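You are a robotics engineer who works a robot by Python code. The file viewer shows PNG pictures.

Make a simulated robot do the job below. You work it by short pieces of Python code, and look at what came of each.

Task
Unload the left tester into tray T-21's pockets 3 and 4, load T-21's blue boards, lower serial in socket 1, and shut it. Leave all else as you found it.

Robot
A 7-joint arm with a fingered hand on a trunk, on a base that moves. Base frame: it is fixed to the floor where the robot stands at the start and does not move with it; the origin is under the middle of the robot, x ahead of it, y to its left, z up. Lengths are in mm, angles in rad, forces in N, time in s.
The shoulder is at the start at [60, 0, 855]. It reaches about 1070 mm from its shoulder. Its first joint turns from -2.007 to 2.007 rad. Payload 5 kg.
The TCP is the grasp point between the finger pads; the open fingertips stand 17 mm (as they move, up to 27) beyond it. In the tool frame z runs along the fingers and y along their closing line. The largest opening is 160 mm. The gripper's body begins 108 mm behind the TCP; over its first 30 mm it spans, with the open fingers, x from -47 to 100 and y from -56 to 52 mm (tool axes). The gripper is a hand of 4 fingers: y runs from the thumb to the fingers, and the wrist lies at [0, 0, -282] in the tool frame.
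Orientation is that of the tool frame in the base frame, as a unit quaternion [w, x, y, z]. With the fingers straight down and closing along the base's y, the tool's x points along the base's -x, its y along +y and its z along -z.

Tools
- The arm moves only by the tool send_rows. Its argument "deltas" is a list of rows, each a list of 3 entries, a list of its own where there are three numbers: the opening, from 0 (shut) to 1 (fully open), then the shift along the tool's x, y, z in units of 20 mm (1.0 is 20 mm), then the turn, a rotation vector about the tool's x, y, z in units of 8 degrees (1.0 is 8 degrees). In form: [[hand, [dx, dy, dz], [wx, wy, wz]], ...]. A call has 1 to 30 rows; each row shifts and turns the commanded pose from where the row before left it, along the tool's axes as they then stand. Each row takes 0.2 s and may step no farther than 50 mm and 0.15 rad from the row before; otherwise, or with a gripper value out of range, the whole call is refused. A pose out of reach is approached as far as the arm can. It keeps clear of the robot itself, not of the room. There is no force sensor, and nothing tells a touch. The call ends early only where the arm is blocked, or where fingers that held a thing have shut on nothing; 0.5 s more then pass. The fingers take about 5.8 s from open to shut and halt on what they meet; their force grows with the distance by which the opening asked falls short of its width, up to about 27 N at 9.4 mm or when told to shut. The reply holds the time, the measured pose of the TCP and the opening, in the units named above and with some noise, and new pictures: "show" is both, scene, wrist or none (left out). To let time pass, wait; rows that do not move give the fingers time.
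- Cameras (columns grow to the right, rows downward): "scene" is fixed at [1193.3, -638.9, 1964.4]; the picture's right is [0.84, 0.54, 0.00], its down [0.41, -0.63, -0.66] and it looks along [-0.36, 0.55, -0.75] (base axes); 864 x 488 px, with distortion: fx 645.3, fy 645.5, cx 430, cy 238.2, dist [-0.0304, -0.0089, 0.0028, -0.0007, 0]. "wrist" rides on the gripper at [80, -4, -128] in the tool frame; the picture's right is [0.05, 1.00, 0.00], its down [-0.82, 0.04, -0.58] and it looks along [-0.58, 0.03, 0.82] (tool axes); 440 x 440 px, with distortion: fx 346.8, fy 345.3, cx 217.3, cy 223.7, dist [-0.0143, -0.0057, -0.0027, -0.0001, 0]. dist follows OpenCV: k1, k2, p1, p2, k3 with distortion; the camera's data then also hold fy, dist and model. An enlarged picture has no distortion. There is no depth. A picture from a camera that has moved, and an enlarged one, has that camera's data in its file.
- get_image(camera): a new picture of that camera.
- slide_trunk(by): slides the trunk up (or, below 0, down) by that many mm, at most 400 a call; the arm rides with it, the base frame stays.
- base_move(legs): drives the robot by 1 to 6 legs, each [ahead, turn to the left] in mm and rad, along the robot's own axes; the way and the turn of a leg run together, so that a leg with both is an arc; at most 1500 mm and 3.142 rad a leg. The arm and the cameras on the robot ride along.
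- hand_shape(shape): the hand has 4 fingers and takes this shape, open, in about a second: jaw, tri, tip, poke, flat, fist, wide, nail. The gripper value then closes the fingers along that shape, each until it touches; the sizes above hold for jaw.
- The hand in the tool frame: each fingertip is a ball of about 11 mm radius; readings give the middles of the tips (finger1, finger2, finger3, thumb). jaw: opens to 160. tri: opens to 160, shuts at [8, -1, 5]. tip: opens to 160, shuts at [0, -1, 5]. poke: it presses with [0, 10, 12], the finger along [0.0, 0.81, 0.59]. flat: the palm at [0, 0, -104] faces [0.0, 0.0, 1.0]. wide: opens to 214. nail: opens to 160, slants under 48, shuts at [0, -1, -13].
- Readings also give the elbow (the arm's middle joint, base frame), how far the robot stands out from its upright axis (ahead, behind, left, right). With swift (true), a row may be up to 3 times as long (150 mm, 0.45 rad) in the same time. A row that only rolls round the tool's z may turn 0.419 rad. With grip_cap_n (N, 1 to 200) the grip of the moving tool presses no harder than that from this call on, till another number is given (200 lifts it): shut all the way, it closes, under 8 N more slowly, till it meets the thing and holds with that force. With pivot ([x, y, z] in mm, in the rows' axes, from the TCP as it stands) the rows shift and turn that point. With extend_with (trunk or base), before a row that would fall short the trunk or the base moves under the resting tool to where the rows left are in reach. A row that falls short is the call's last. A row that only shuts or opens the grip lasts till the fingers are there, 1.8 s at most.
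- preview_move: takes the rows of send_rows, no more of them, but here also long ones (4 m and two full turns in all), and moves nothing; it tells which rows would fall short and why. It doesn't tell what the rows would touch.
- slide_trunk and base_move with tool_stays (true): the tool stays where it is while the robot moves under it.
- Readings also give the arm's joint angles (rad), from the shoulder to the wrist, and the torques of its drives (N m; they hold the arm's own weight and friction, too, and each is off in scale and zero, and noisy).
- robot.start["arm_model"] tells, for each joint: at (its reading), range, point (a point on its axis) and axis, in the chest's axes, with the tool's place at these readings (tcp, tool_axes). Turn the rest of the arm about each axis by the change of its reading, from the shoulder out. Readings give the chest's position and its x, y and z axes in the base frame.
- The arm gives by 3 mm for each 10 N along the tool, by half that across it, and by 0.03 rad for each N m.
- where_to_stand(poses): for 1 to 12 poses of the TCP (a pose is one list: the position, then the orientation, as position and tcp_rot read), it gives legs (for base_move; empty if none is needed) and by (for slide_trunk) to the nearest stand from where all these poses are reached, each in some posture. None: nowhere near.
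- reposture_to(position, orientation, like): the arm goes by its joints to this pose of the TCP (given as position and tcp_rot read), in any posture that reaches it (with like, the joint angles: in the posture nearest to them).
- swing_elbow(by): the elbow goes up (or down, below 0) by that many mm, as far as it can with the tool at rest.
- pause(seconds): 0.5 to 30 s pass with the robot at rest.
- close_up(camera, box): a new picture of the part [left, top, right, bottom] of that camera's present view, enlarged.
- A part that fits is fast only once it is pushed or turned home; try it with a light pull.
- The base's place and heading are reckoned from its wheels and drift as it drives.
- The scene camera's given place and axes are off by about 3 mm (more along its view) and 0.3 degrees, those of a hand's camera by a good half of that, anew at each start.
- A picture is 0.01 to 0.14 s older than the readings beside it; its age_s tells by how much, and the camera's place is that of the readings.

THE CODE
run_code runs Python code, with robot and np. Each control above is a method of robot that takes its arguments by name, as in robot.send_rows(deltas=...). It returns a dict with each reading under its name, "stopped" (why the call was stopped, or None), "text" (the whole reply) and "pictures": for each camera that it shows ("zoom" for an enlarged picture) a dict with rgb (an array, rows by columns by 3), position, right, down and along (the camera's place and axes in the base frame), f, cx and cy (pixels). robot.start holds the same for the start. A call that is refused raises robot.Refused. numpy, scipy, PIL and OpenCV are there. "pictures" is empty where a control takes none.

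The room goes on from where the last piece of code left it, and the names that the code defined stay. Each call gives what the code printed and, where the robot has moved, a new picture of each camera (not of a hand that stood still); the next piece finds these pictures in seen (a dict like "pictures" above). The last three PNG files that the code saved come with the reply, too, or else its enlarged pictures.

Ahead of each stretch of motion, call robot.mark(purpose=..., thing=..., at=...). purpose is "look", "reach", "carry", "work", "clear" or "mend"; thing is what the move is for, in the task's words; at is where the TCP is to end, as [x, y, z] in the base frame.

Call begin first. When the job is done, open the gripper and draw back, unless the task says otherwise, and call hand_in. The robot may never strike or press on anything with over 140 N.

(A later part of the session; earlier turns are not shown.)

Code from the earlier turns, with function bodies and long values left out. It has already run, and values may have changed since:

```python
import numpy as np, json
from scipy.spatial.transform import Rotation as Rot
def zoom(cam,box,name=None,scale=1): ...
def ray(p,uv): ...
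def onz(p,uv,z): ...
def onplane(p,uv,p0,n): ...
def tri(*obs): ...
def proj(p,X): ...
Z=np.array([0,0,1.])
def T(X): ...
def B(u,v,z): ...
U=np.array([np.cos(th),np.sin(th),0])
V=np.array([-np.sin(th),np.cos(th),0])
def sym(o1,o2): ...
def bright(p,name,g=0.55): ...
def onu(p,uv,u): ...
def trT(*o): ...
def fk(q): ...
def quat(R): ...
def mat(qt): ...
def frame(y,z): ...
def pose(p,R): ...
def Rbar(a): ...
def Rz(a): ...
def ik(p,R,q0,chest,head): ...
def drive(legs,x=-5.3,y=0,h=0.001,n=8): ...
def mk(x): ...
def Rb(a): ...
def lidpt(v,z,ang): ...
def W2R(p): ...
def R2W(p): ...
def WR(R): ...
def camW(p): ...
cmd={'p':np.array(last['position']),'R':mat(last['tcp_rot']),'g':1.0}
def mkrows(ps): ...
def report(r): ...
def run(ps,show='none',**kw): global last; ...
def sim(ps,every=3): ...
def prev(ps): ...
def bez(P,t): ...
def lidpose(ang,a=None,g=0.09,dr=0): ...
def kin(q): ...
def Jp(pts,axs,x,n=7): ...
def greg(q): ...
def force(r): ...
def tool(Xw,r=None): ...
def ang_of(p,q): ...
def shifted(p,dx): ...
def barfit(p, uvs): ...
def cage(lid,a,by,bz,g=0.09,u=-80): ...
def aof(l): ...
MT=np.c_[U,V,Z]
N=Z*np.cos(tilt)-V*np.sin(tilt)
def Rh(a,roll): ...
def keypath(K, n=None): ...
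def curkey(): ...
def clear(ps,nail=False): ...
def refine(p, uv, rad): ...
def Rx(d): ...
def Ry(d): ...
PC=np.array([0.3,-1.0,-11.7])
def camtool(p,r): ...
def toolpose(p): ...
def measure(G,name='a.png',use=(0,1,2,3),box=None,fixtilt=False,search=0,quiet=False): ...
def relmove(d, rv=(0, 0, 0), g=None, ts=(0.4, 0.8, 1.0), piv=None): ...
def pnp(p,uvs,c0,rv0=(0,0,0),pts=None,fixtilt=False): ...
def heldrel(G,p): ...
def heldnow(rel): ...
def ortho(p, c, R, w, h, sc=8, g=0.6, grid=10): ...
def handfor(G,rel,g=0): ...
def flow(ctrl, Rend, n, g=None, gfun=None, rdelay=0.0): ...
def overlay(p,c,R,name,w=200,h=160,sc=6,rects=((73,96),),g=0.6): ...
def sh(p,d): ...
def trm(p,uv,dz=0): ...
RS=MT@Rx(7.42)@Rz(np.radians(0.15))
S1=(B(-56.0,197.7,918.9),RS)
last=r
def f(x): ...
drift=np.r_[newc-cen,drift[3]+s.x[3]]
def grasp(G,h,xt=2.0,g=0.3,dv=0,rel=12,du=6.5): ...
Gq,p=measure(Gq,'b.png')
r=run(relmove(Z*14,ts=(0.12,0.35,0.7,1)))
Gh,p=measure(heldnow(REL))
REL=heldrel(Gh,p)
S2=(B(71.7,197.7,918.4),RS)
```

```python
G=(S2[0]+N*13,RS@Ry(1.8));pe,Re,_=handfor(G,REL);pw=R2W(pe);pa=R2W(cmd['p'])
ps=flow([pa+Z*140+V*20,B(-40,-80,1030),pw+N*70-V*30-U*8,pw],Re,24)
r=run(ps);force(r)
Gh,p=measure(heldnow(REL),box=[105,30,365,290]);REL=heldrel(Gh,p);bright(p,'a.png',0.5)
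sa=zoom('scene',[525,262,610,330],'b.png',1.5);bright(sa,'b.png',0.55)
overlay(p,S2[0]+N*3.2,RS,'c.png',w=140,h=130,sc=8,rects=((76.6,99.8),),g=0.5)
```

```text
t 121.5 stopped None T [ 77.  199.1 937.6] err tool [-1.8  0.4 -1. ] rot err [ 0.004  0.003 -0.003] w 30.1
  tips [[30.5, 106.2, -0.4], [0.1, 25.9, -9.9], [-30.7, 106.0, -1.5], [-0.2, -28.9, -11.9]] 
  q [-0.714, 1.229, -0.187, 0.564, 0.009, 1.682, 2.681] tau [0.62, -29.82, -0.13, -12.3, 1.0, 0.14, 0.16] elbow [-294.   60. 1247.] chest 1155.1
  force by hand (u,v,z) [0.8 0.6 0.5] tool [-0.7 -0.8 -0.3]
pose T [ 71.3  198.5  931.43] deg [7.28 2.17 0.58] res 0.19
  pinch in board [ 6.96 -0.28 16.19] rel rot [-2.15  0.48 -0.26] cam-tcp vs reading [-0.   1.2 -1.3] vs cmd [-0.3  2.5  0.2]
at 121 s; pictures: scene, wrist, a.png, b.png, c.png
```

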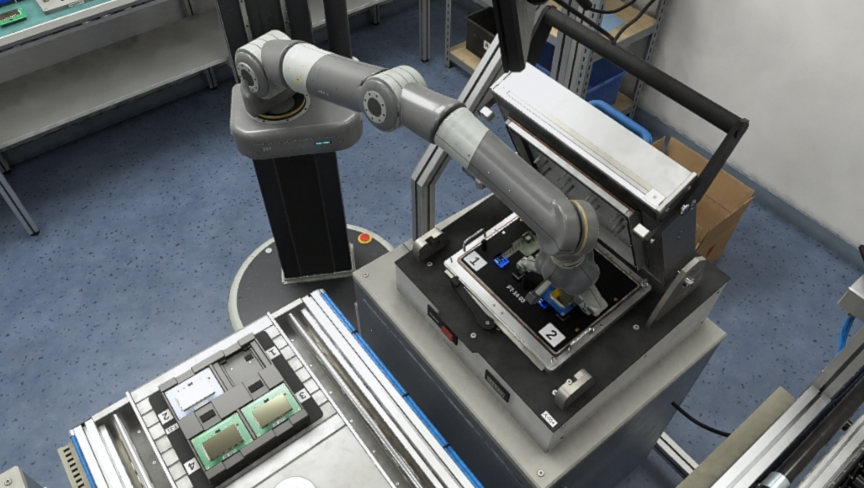

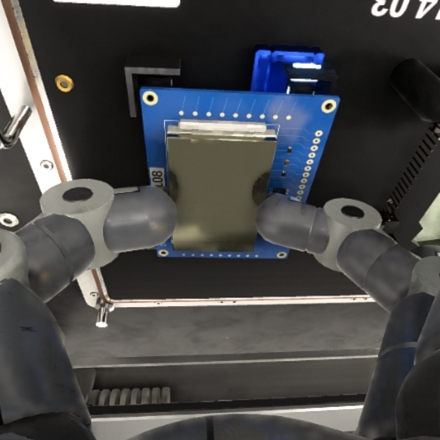

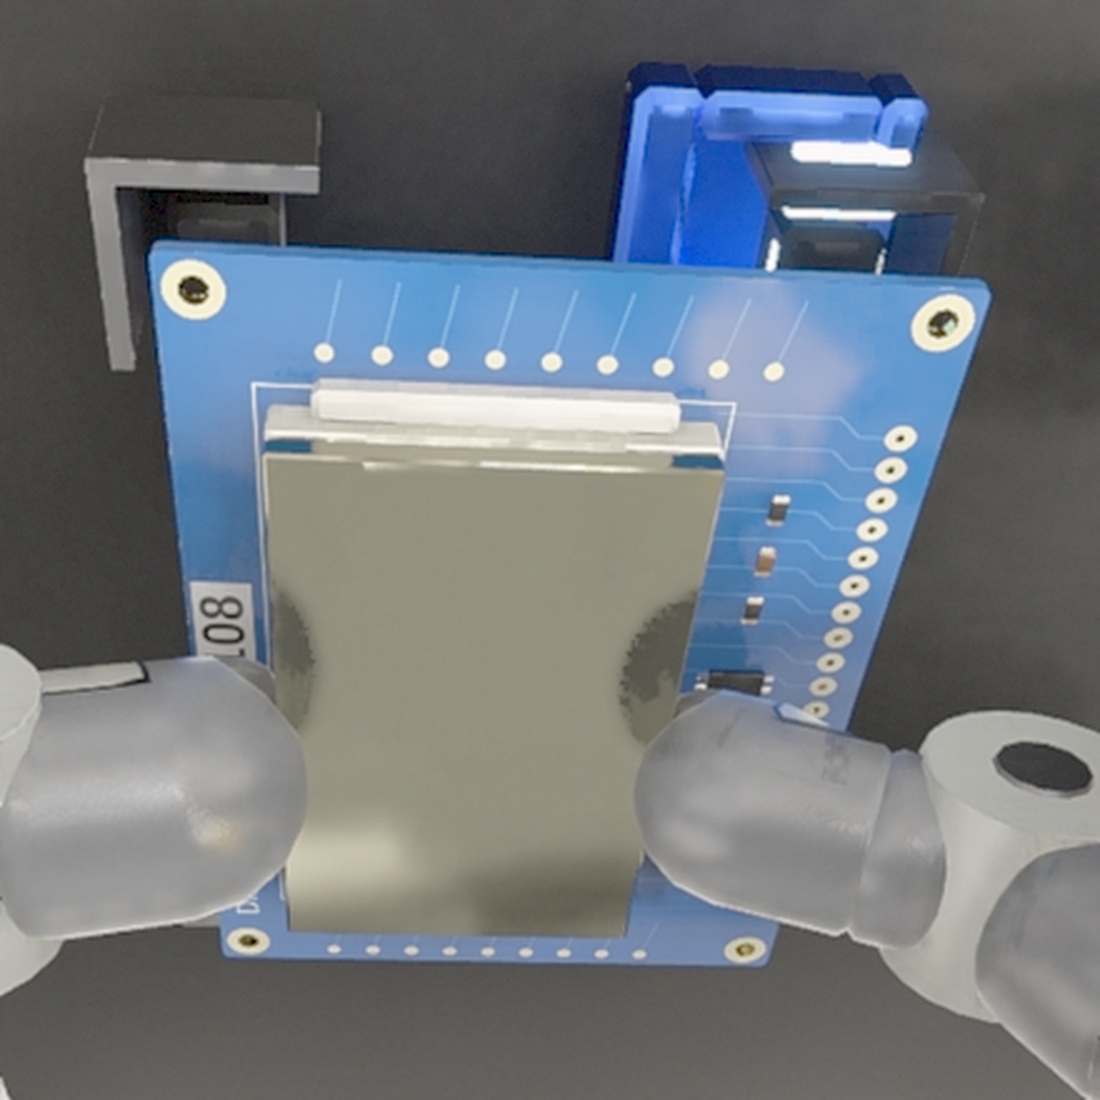

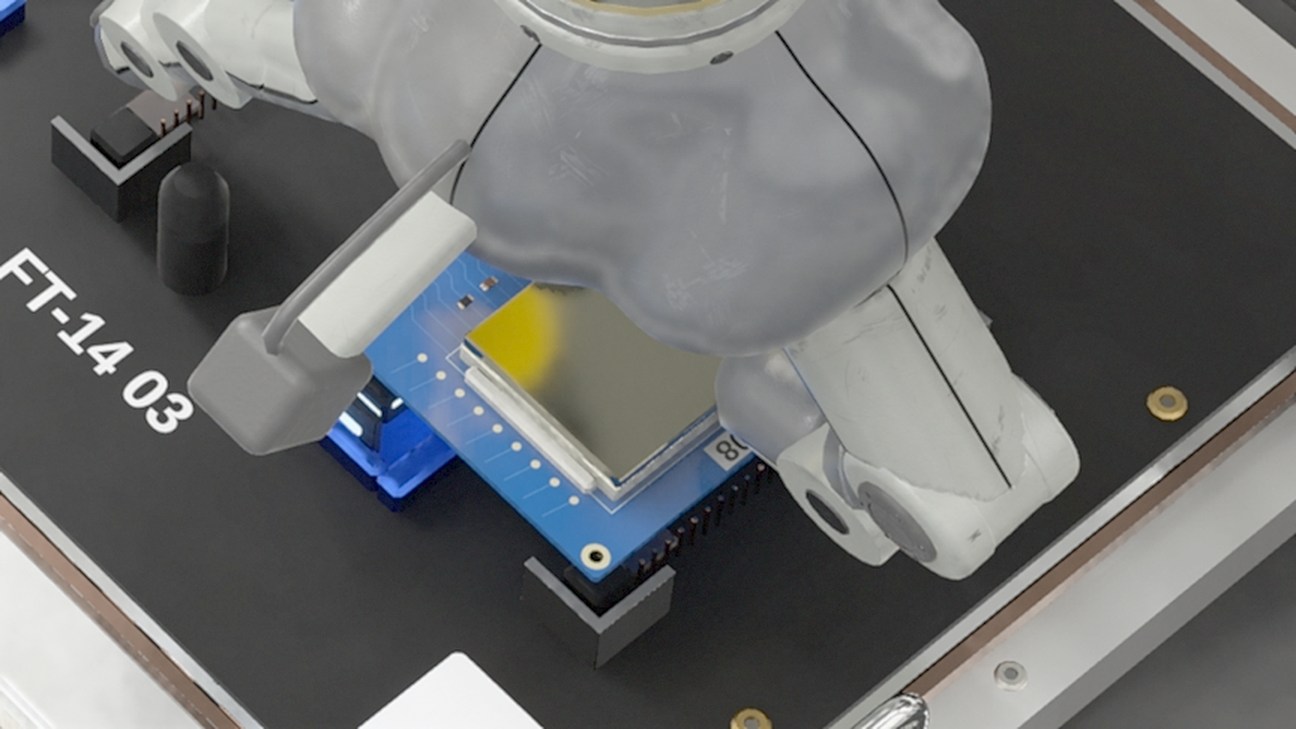

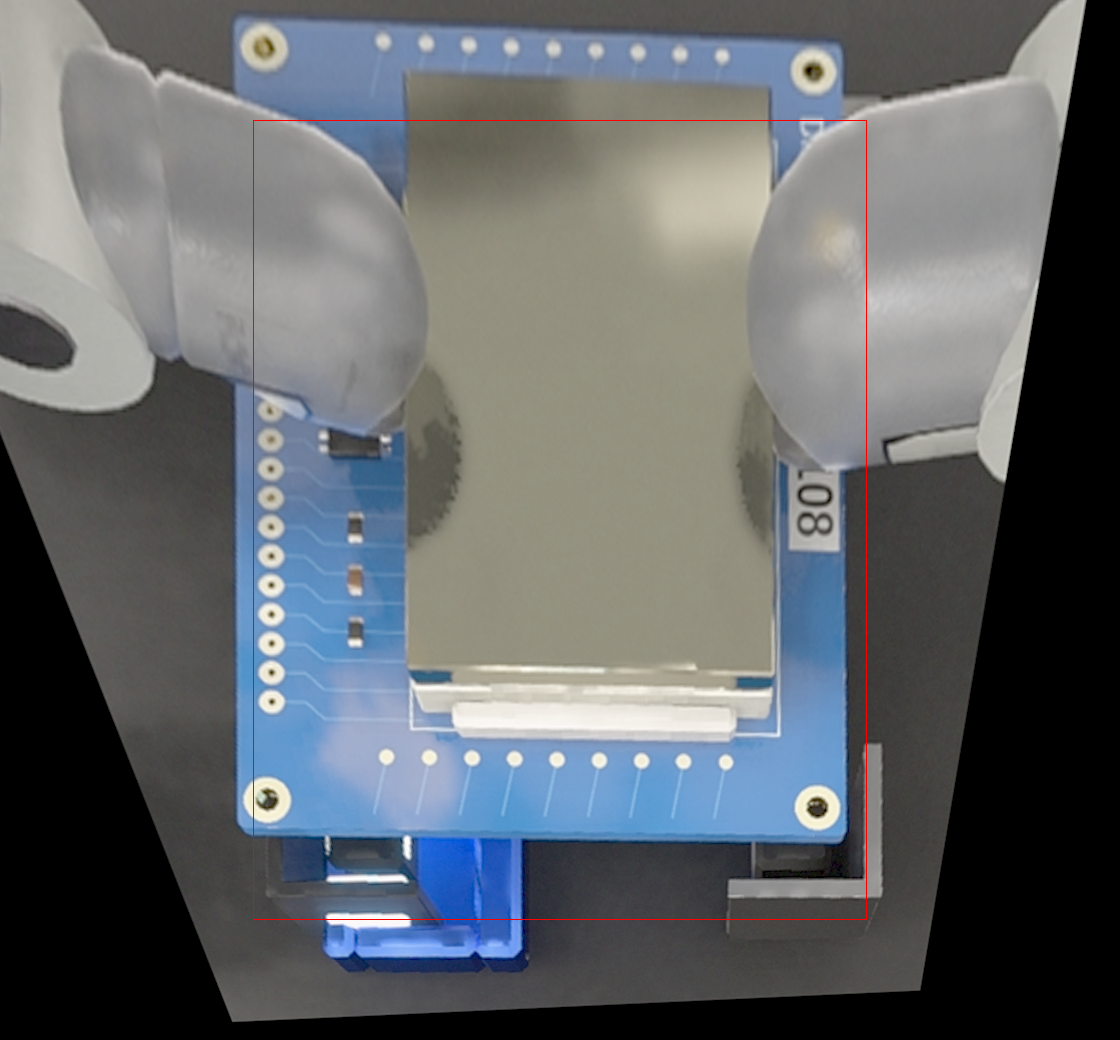

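```python
S2n=S2[0]+RS@[1.85,2.6,0.4]
e=RS.T@(Gh[0]-S2n);print(e,np.degrees(Rot.from_matrix(RS.T@Gh[1]).as_rotvec()))
def boardmove(Gnow,Gto,ts):
    # rigid move of the commanded pose that takes the held board from Gnow to Gto
    pa,Ra=R2W(cmd['p']),Rz(-drift[3])@cmd['R'];rv=Rot.from_matrix(Gto[1]@Gnow[1].T).as_rotvec();d=Gto[0]-Gnow[0];n=Gto[1][:,2];dn=n*(d@n);out=[]
    for t in ts:
        k=min(1,t*1.6);Q=Rot.from_rotvec(rv*k).as_matrix()
        out.append((W2R(Gnow[0]+dn*t+(d-dn)*k+Q@(pa-Gnow[0])),WR(Q@Ra),cmd['g']))
    return out
r=run(boardmove(Gh,(S2n+N*7.2,RS@Ry(1.8)),(0.4,0.8,1)),grip_cap_n=3);force(r)
Gh,p=measure(heldnow(REL),box=[105,30,365,290]);REL=heldrel(Gh,p);bright(p,'a.png',0.5)
overlay(p,Gh[0]-N*4.0,RS,'c.png',w=140,h=130,sc=8,rects=((76.6,99.8),),g=0.5)
print(np.degrees(Rot.from_matrix(RS.T@Gh[1]).as_rotvec()))
```

```text
[-2.244 -0.12  12.413] [-0.137  2.202  0.286]
t 122.3 stopped None T [ 78.7 200.3 931.7] err tool [-2.   0.8 -0.1] rot err [-0.003  0.003  0.001] w 30.1
  tips [[30.3, 108.0, -3.3], [0.1, 25.9, -9.9], [-29.6, 108.4, -3.4], [-0.2, -28.9, -11.9]] 
  q [-0.714, 1.243, -0.187, 0.546, 0.012, 1.681, 2.69] tau [0.19, -30.06, -0.03, -12.65, 0.88, 0.25, 0.16] elbow [-287.   52. 1242.] chest 1155.1
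  force by hand (u,v,z) [0.5 0.8 0.9] tool [-1.  -0.5 -0.6]
pose T [ 74.89 197.79 925.9 ] deg [7.31 2.09 0.05] res 0.17
  pinch in board [ 6.98 -0.28 16.16] rel rot [-2.14  0.46 -0.26] cam-tcp vs reading [ 1.9 -0.8 -1. ] vs cmd [ 1.1  1.  -0.2]
[-0.108  2.086 -0.232]
at 122 s; pictures: scene, wrist, a.png, c.png
```

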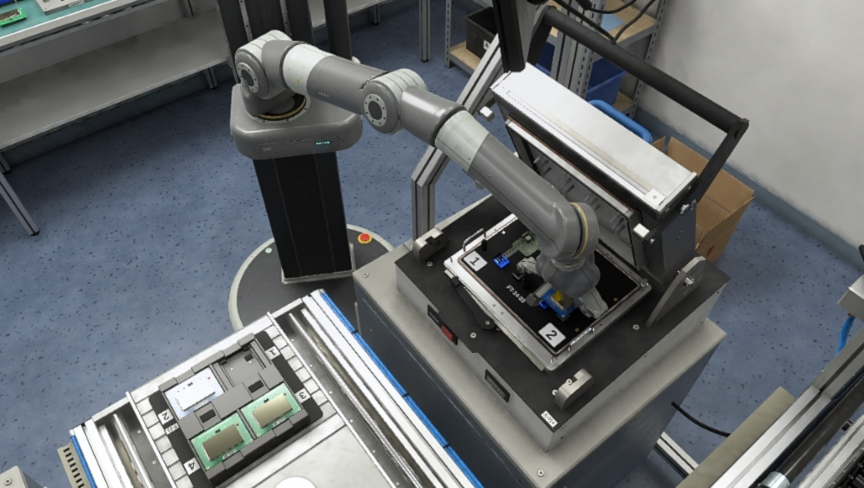

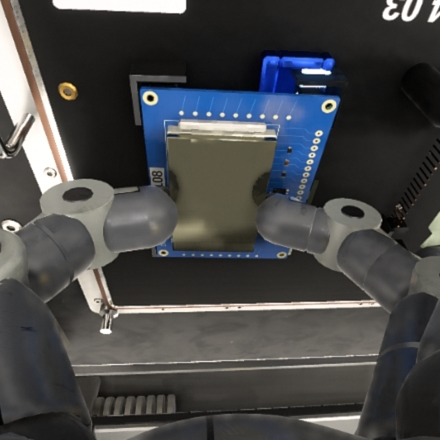

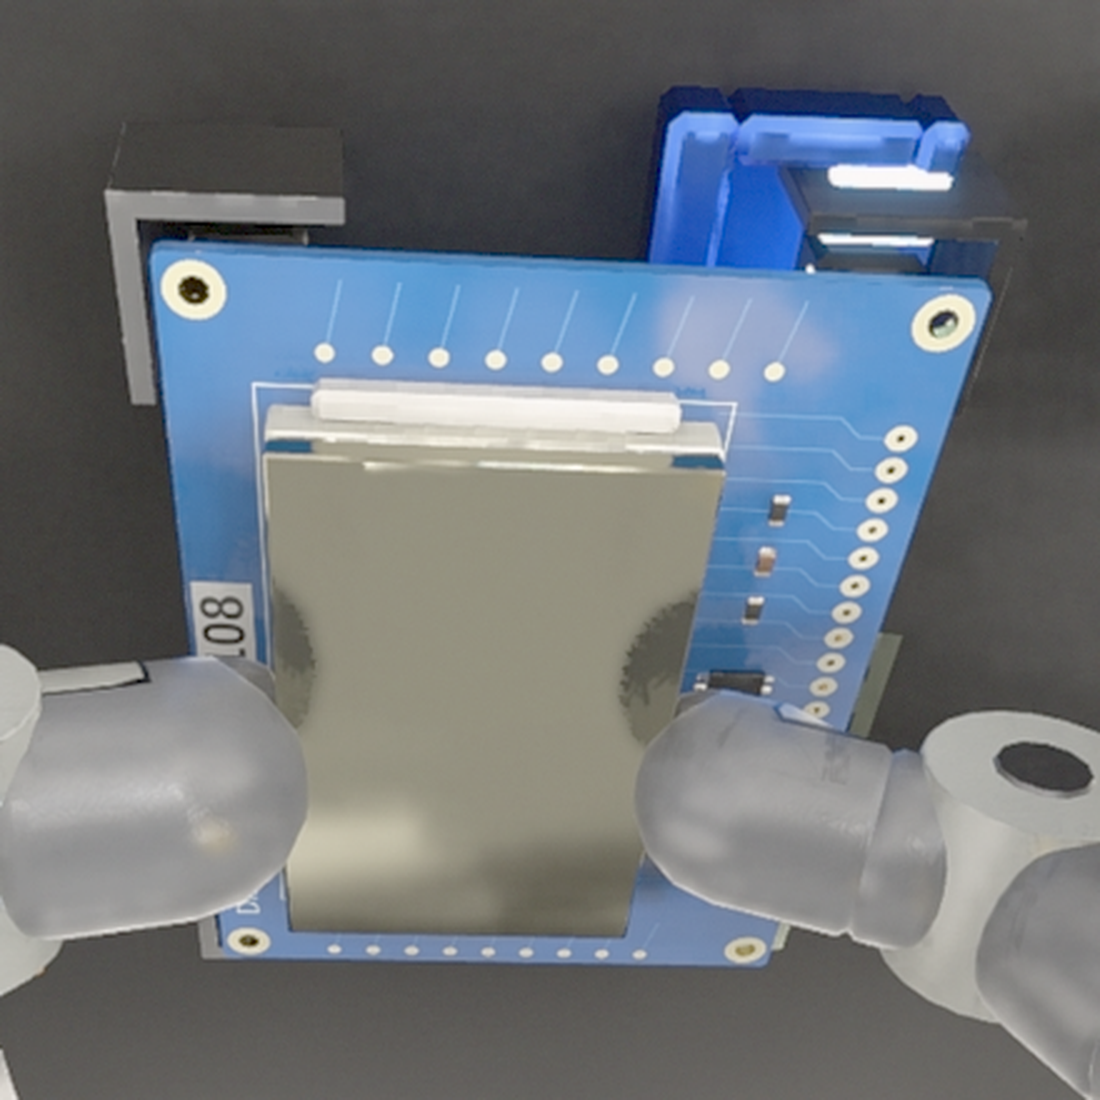

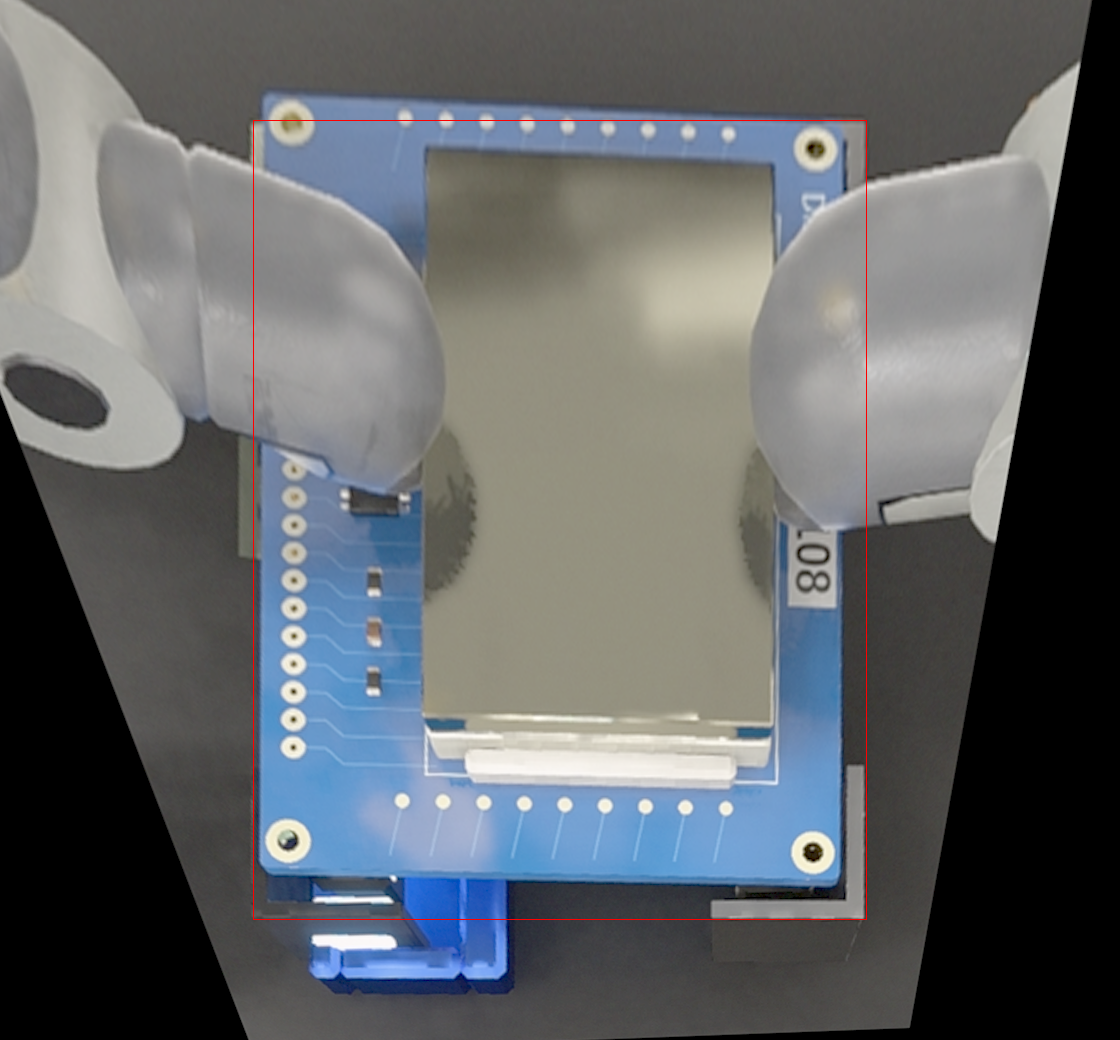

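```python
r=run(relmove(RS@[-0.2,0.1,-6.1],ts=(0.4,0.8,1)));force(r)
Gh,p=measure(heldnow(REL),box=[105,30,365,290]);REL=heldrel(Gh,p);bright(p,'a.png',0.5)
overlay(p,Gh[0]+N*2.0,RS,'c.png',w=140,h=130,sc=8,rects=((76.6,99.8),),g=0.5)
print(np.degrees(Rot.from_matrix(RS.T@Gh[1]).as_rotvec()))
```

```text
t 123.2 stopped None T [ 79.7 201.4 924.2] err tool [-1.7 -0.5  1.3] rot err [-0.003  0.003  0.001] w 30.1
  tips [[30.2, 109.8, -3.6], [0.1, 25.9, -9.9], [-29.8, 108.6, -4.4], [-0.1, -28.7, -13.8]] 
  q [-0.714, 1.253, -0.185, 0.541, 0.016, 1.672, 2.693] tau [0.35, -30.01, -0.08, -12.14, 0.92, 0.17, 0.14] elbow [-288.   57. 1237.] chest 1155.1
  force by hand (u,v,z) [0.5 0.6 0.5] tool [-0.8 -0.4 -0.3]
pose T [ 75.83 198.64 918.1 ] deg [ 7.39  1.   -0.12] res 0.22
  pinch in board [ 7.6  -0.34 16.24] rel rot [-3.14  0.53 -0.19] cam-tcp vs reading [ 2.2 -1.2 -1.1] vs cmd [ 2.6  0.9 -1.8]
[-0.032  0.989 -0.331]
at 123 s; pictures: scene, wrist, a.png, c.png
```

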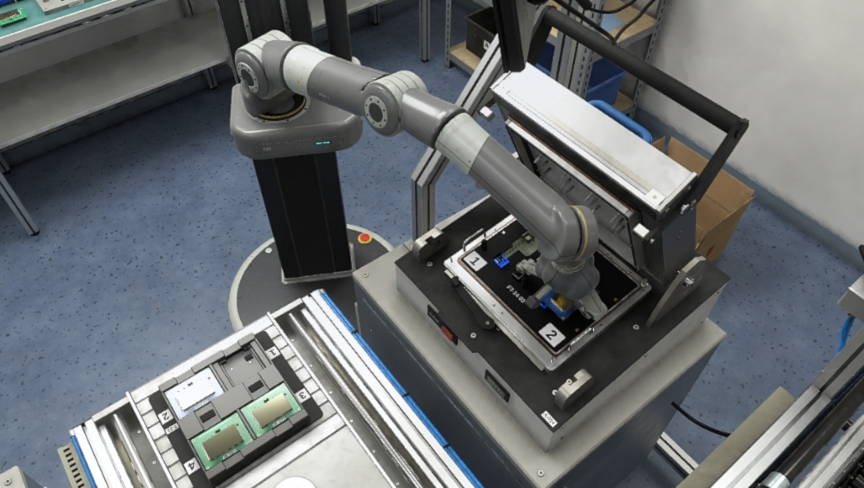

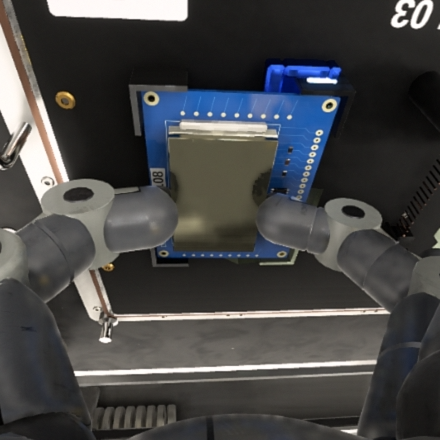

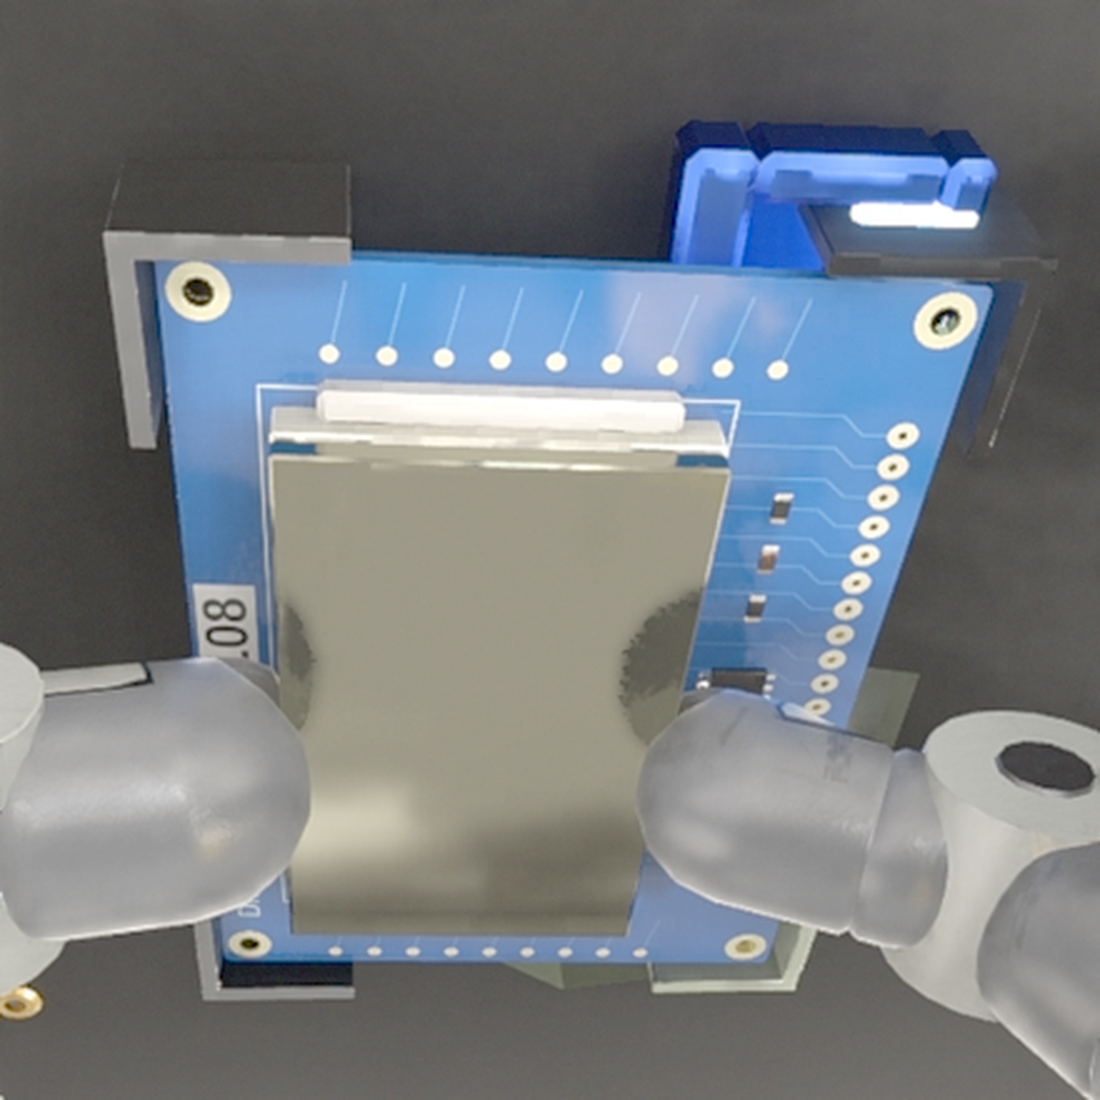

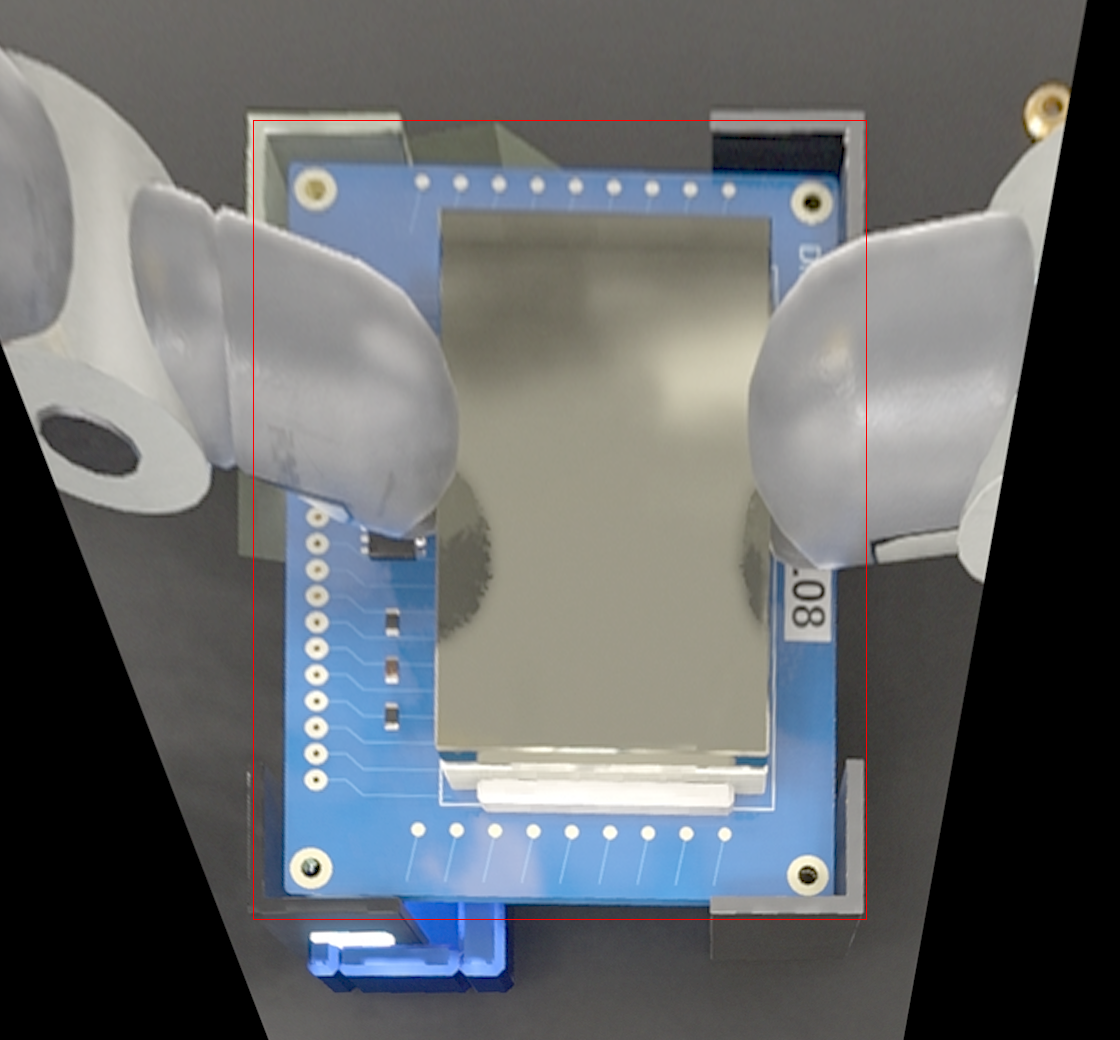

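```python
robot.mark(purpose='clear',thing='blue board SN 6108 in socket 2',at=[float(x) for x in cmd['p']+[0,0,40]])
r=run(relmove([0,0,0],g=0.285,ts=(1,)));force(r)
B2,p=measure((Gh[0]-N*0.6,RS),box=[105,30,365,290])
overlay(p,B2[0]+N*3.2,RS,'c.png',w=140,h=130,sc=8,rects=((76.6,99.8),),g=0.5)
rv=np.degrees(Rot.from_matrix(RS.T@B2[1]).as_rotvec());print(rv)
assert np.abs(rv[:2]).max()<0.4 and r['width']>42
Q2=(B(-238.6,-483.9,820.4),MT)
pe,Re,_=grasp(Q2,25,xt=2.5,dv=0,du=5.5);pw=R2W(pe);pa=R2W(cmd['p'])
ps=flow([pa+N*70-V*30-U*8,B(-40,-100,1030),pw+Z*130+V*30,pw],Re,26,g=0.285)
sim(ps,5);prev(ps)
robot.mark(purpose='reach',thing='blue board SN 6103',at=[float(x) for x in grasp(Q2,14)[0]])
r=run(ps);force(r)
Gq,p=measure(Q2)
```

```text
t 124.6 stopped None T [ 79.5 201.4 924.3] err tool [-1.7 -0.3  1.2] rot err [-0.002  0.006  0.002] w 47.2
  tips [[29.4, 125.0, -14.4], [0.7, 33.4, -10.8], [-29.7, 124.4, -14.7], [0.0, -34.7, -14.0]] 
  q [-0.714, 1.253, -0.185, 0.541, 0.016, 1.672, 2.693] tau [0.66, -29.51, -0.21, -12.8, 0.89, 0.24, 0.08] elbow [-288.   57. 1237.] chest 1155.1
  force by hand (u,v,z) [0.7 0.5 0.6] tool [-0.6 -0.7 -0.5]
pose T [ 75.68 198.7  917.66] deg [ 7.38  0.05 -0.32] res 0.17
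  pinch in board [ 7.83 -0.38 16.66] rel rot [-4.11  0.53 -0.12] cam-tcp vs reading [ 2.2 -1.2 -1.1] vs cmd [ 2.4  0.8 -1.7]
[-0.036  0.026 -0.472]
0 tcp [ 79. 197. 928.] wrist [  97.  112. 1195.] elbow [-290.   54. 1249.] [-0.71  1.23 -0.17  0.59  0.01  1.64  2.69] 0.0
5 tcp [ 48. 117. 971.] wrist [  66.   35. 1239.] elbow [-317.   17. 1335.] [-0.62  0.99 -0.12  0.93 -0.02  1.55  2.61] 0.0
10 tcp [-40. -75. 989.] wrist [ -23. -149. 1260.] elbow [-375.  -64. 1418.] [-0.36  0.73 -0.11  1.36 -0.04  1.42  2.36] 0.0
15 tcp [-140. -278.  962.] wrist [-124. -343. 1236.] elbow [-411. -150. 1427.] [-0.03  0.7  -0.13  1.49 -0.1   1.37  2.05] 0.0
20 tcp [-220. -442.  890.] wrist [-205. -499. 1166.] elbow [-423. -243. 1374.] [ 0.25  0.87 -0.12  1.36 -0.14  1.32  1.82] 0.0
25 tcp [-235. -481.  834.] wrist [-220. -535. 1111.] elbow [-422. -278. 1332.] [ 0.33  1.   -0.09  1.27 -0.15  1.26  1.81] 0.0
every row is in reach
fingertips at the last pose, as now bent (base frame): [[369.0, -377.0, 851.0], [464.0, -378.0, 849.0], [388.0, -322.0, 863.0], [530.0, -401.0, 849.0]]
n 26 max step 45.51010086574915 0.00711715233572951
t 130.1 stopped None T [-235.2 -481.4  835.9] err tool [-0.2  0.6 -1.8] rot err [-0.002 -0.001 -0.006] w 47.2
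  tips [[29.4, 125.0, -14.4], [0.7, 33.4, -10.8], [-30.2, 124.3, -13.8], [0.0, -34.7, -14.0]] 
  q [0.208, 1.014, -0.29, 1.269, 0.023, 1.307, 1.681] tau [-0.29, -25.83, -1.87, -9.8, 0.32, 0.18, 0.09] elbow [-401. -255. 1325.] chest 1153.4
  force by hand (u,v,z) [ 1.1  0.4 -0.4] tool [-0.3 -1.2  0.4]
pose T [-238.05 -484.46  820.32] deg [-0.05 -0.09  0.13] res 0.17
  pinch in board [ 5.12  0.4  25.98] rel rot [-2.61 -0.11 -0.22] cam-tcp vs reading [ 0.7  0.1 -0.9] vs cmd [ 0.1 -0.1  0.9]
at 130 s; pictures: scene, wrist, c.png, a.png
```

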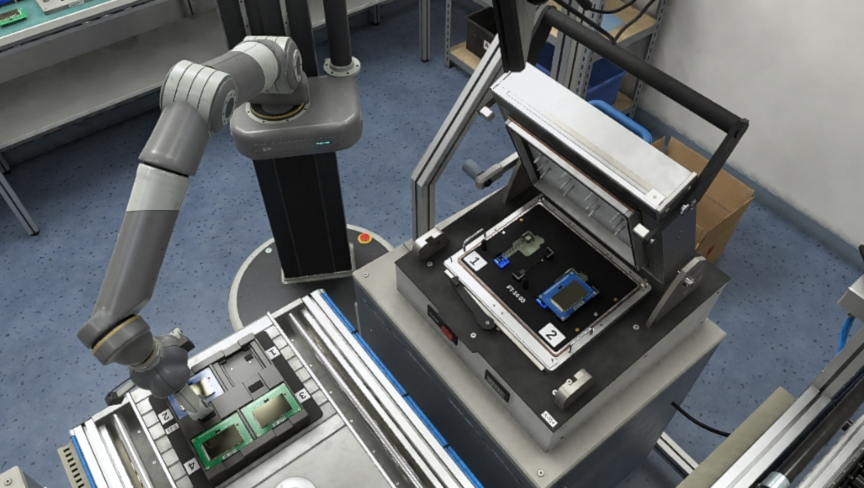

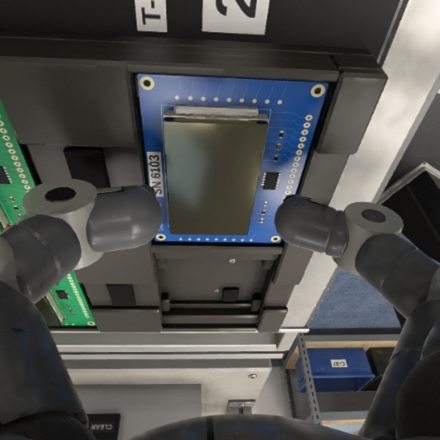

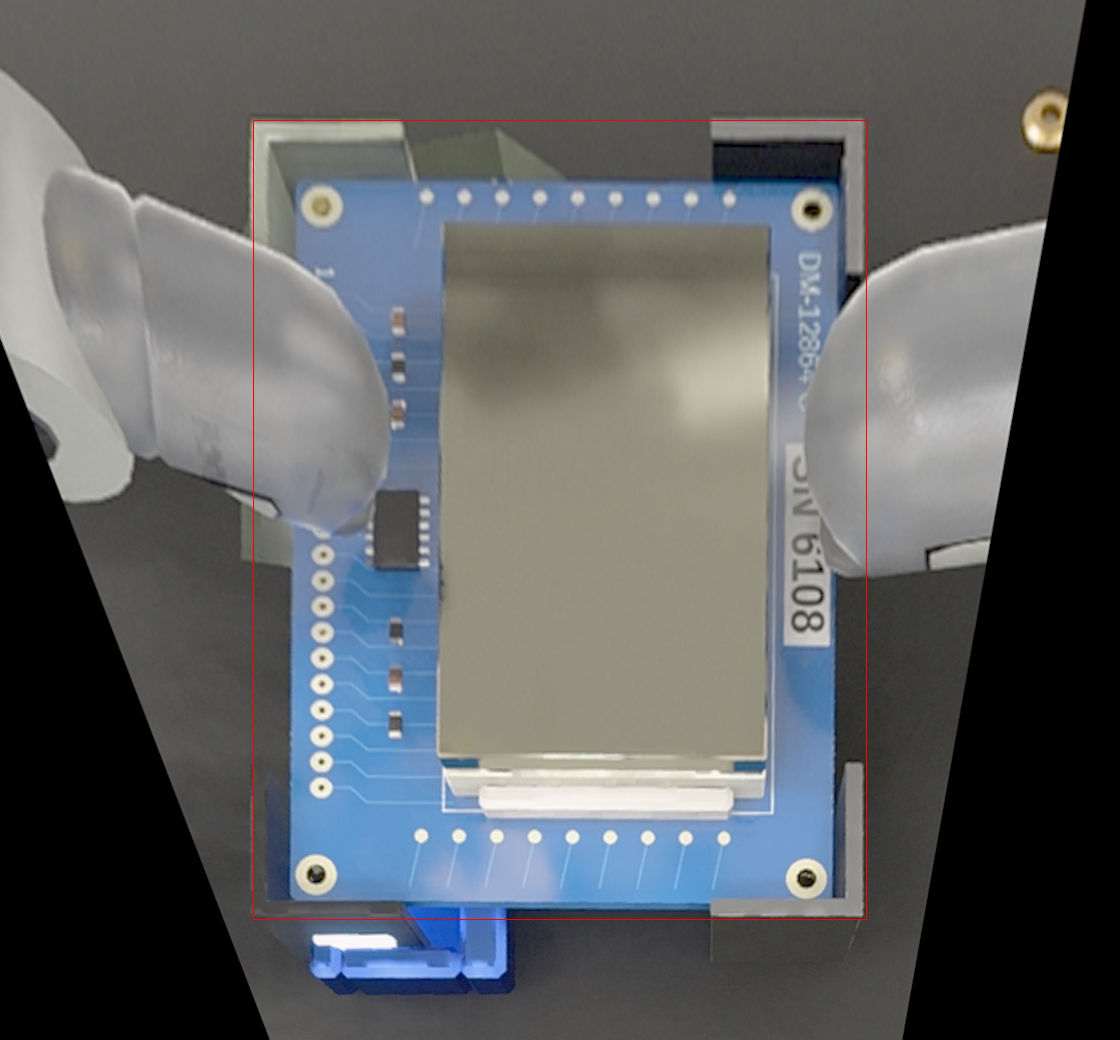

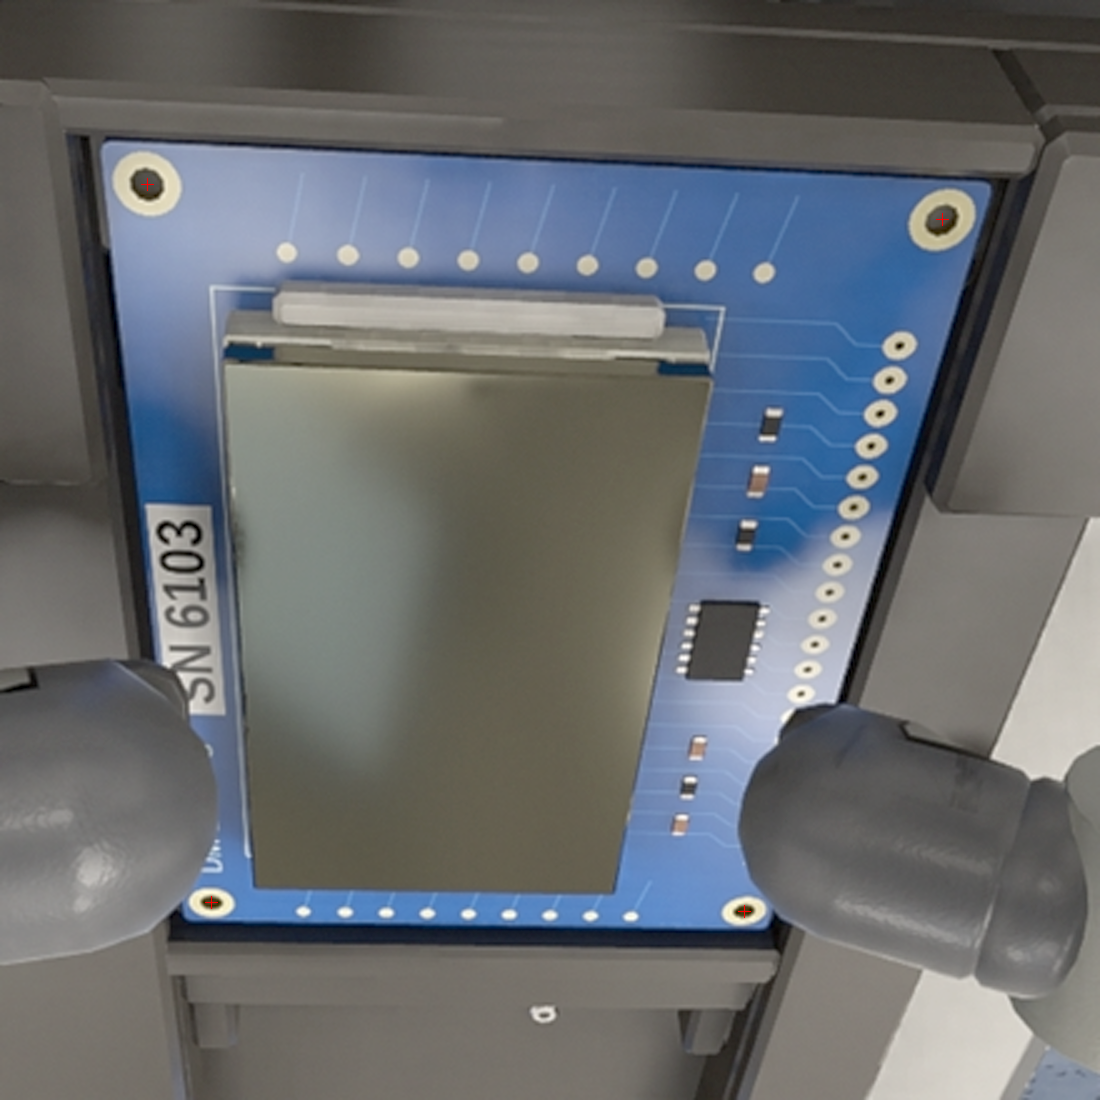

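```python
r=run(relmove(Gq[1]@[1.5,-0.3,-12.4],(-0.3,0,0.2),0.265,ts=(0.35,0.75,1)),grip_cap_n=4);force(r)
Gq,p=measure(Gq,'b.png')
tp,tR=toolpose(p);pb=Gq[1].T@(tp+tR@PC-Gq[0])
assert pb[2]<15.2 and abs(pb[0]-6.6)<1.6
r=run(relmove([0,0,0],g=0,ts=(1,)));force(r)
Gq,p=measure(Gq,'b.png');REL=heldrel(Gq,p)
assert 28<r['width']<37
robot.mark(purpose='carry',thing='blue board SN 6103 to socket 1',at=[float(x) for x in grasp(S1,16)[0]])
r=run(relmove(Z*14,ts=(0.12,0.35,0.7,1)));force(r)
Gh,p=measure(heldnow(REL));REL=heldrel(Gh,p)
for t in last['fingertips']: print(np.round(REL[1].T@(np.array(t)-REL[0]),1))
```

```text
t 131.1 stopped None T [-232.6 -480.9  824.3] err tool [-1.1 -0.5 -2.5] rot err [0.004 0.003 0.001] w 41.2
  tips [[30.1, 123.7, -14.2], [-0.1, 31.2, -12.3], [-29.9, 122.2, -12.8], [-0.5, -33.9, -13.4]] 
  q [0.204, 1.035, -0.29, 1.262, 0.035, 1.286, 1.693] tau [1.54, -24.53, -2.55, -9.1, 0.01, -0.06, 0.11] elbow [-395. -257. 1321.] chest 1153.5
  force by hand (u,v,z) [-0.3 -0.8 -2.2] tool [1.2 0.3 2. ]
pose T [-237.97 -484.16  819.83] deg [-0.04 -0.07  0.21] res 0.12
  pinch in board [ 7.13  0.42 14.69] rel rot [-2.61  0.22  0.12] cam-tcp vs reading [ 0.2 -0.2 -1.1] vs cmd [0.8 0.4 1.5]
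t 132.2 stopped None T [-234.1 -481.3  824.2] err tool [-0.7  1.1 -2.4] rot err [ 0.     0.001 -0.001] w 32.9
  tips [[30.2, 117.4, -8.3], [-0.7, 25.7, -11.2], [-30.1, 113.0, -5.0], [-0.2, -29.9, -13.9]] 
  q [0.204, 1.035, -0.291, 1.262, 0.033, 1.288, 1.695] tau [0.06, -24.11, -2.02, -9.68, 0.25, 0.15, 0.16] elbow [-395. -257. 1321.] chest 1153.4
  force by hand (u,v,z) [ 1.1 -0.  -2.6] tool [ 0.6 -1.2  2.4]
pose T [-238.15 -485.83  821.19] deg [0.09 0.1  0.21] res 0.19
  pinch in board [ 6.91  0.24 14.13] rel rot [-2.72  0.22  0.22] cam-tcp vs reading [ 1.3 -1.6 -0.3] vs cmd [ 0.3 -1.4  2.3]
t 133.5 stopped None T [-233.7 -480.6  837.1] err tool [-1.1  0.6 -1.2] rot err [-0.002  0.004 -0.   ] w 31.1
  tips [[30.0, 109.0, -3.5], [-0.2, 24.7, -12.6], [-29.7, 109.1, -4.1], [-0.2, -29.9, -13.9]] 
  q [0.213, 1.012, -0.274, 1.264, 0.002, 1.306, 1.705] tau [0.05, -25.48, -2.06, -10.71, 0.34, 0.24, 0.11] elbow [-401. -258. 1326.] chest 1153.8
  force by hand (u,v,z) [ 1.4 -0.3 -0.3] tool [ 0.3 -1.4  0.1]
pose T [-237.5  -484.01  832.94] deg [ 0.69  0.21 -0.33] res 0.17
  pinch in board [ 6.7   0.4  15.51] rel rot [-2.69  0.87 -0.26] cam-tcp vs reading [ 1.4 -0.5 -0. ] vs cmd [0.8 0.3 1.4]
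[-103.4  -28.7    6.7]
[-18.9   0.4  17.6]
[-103.8   29.8   18.8]
[35.7  0.9 16.5]
at 134 s; pictures: scene, wrist, b.png, a.png
```

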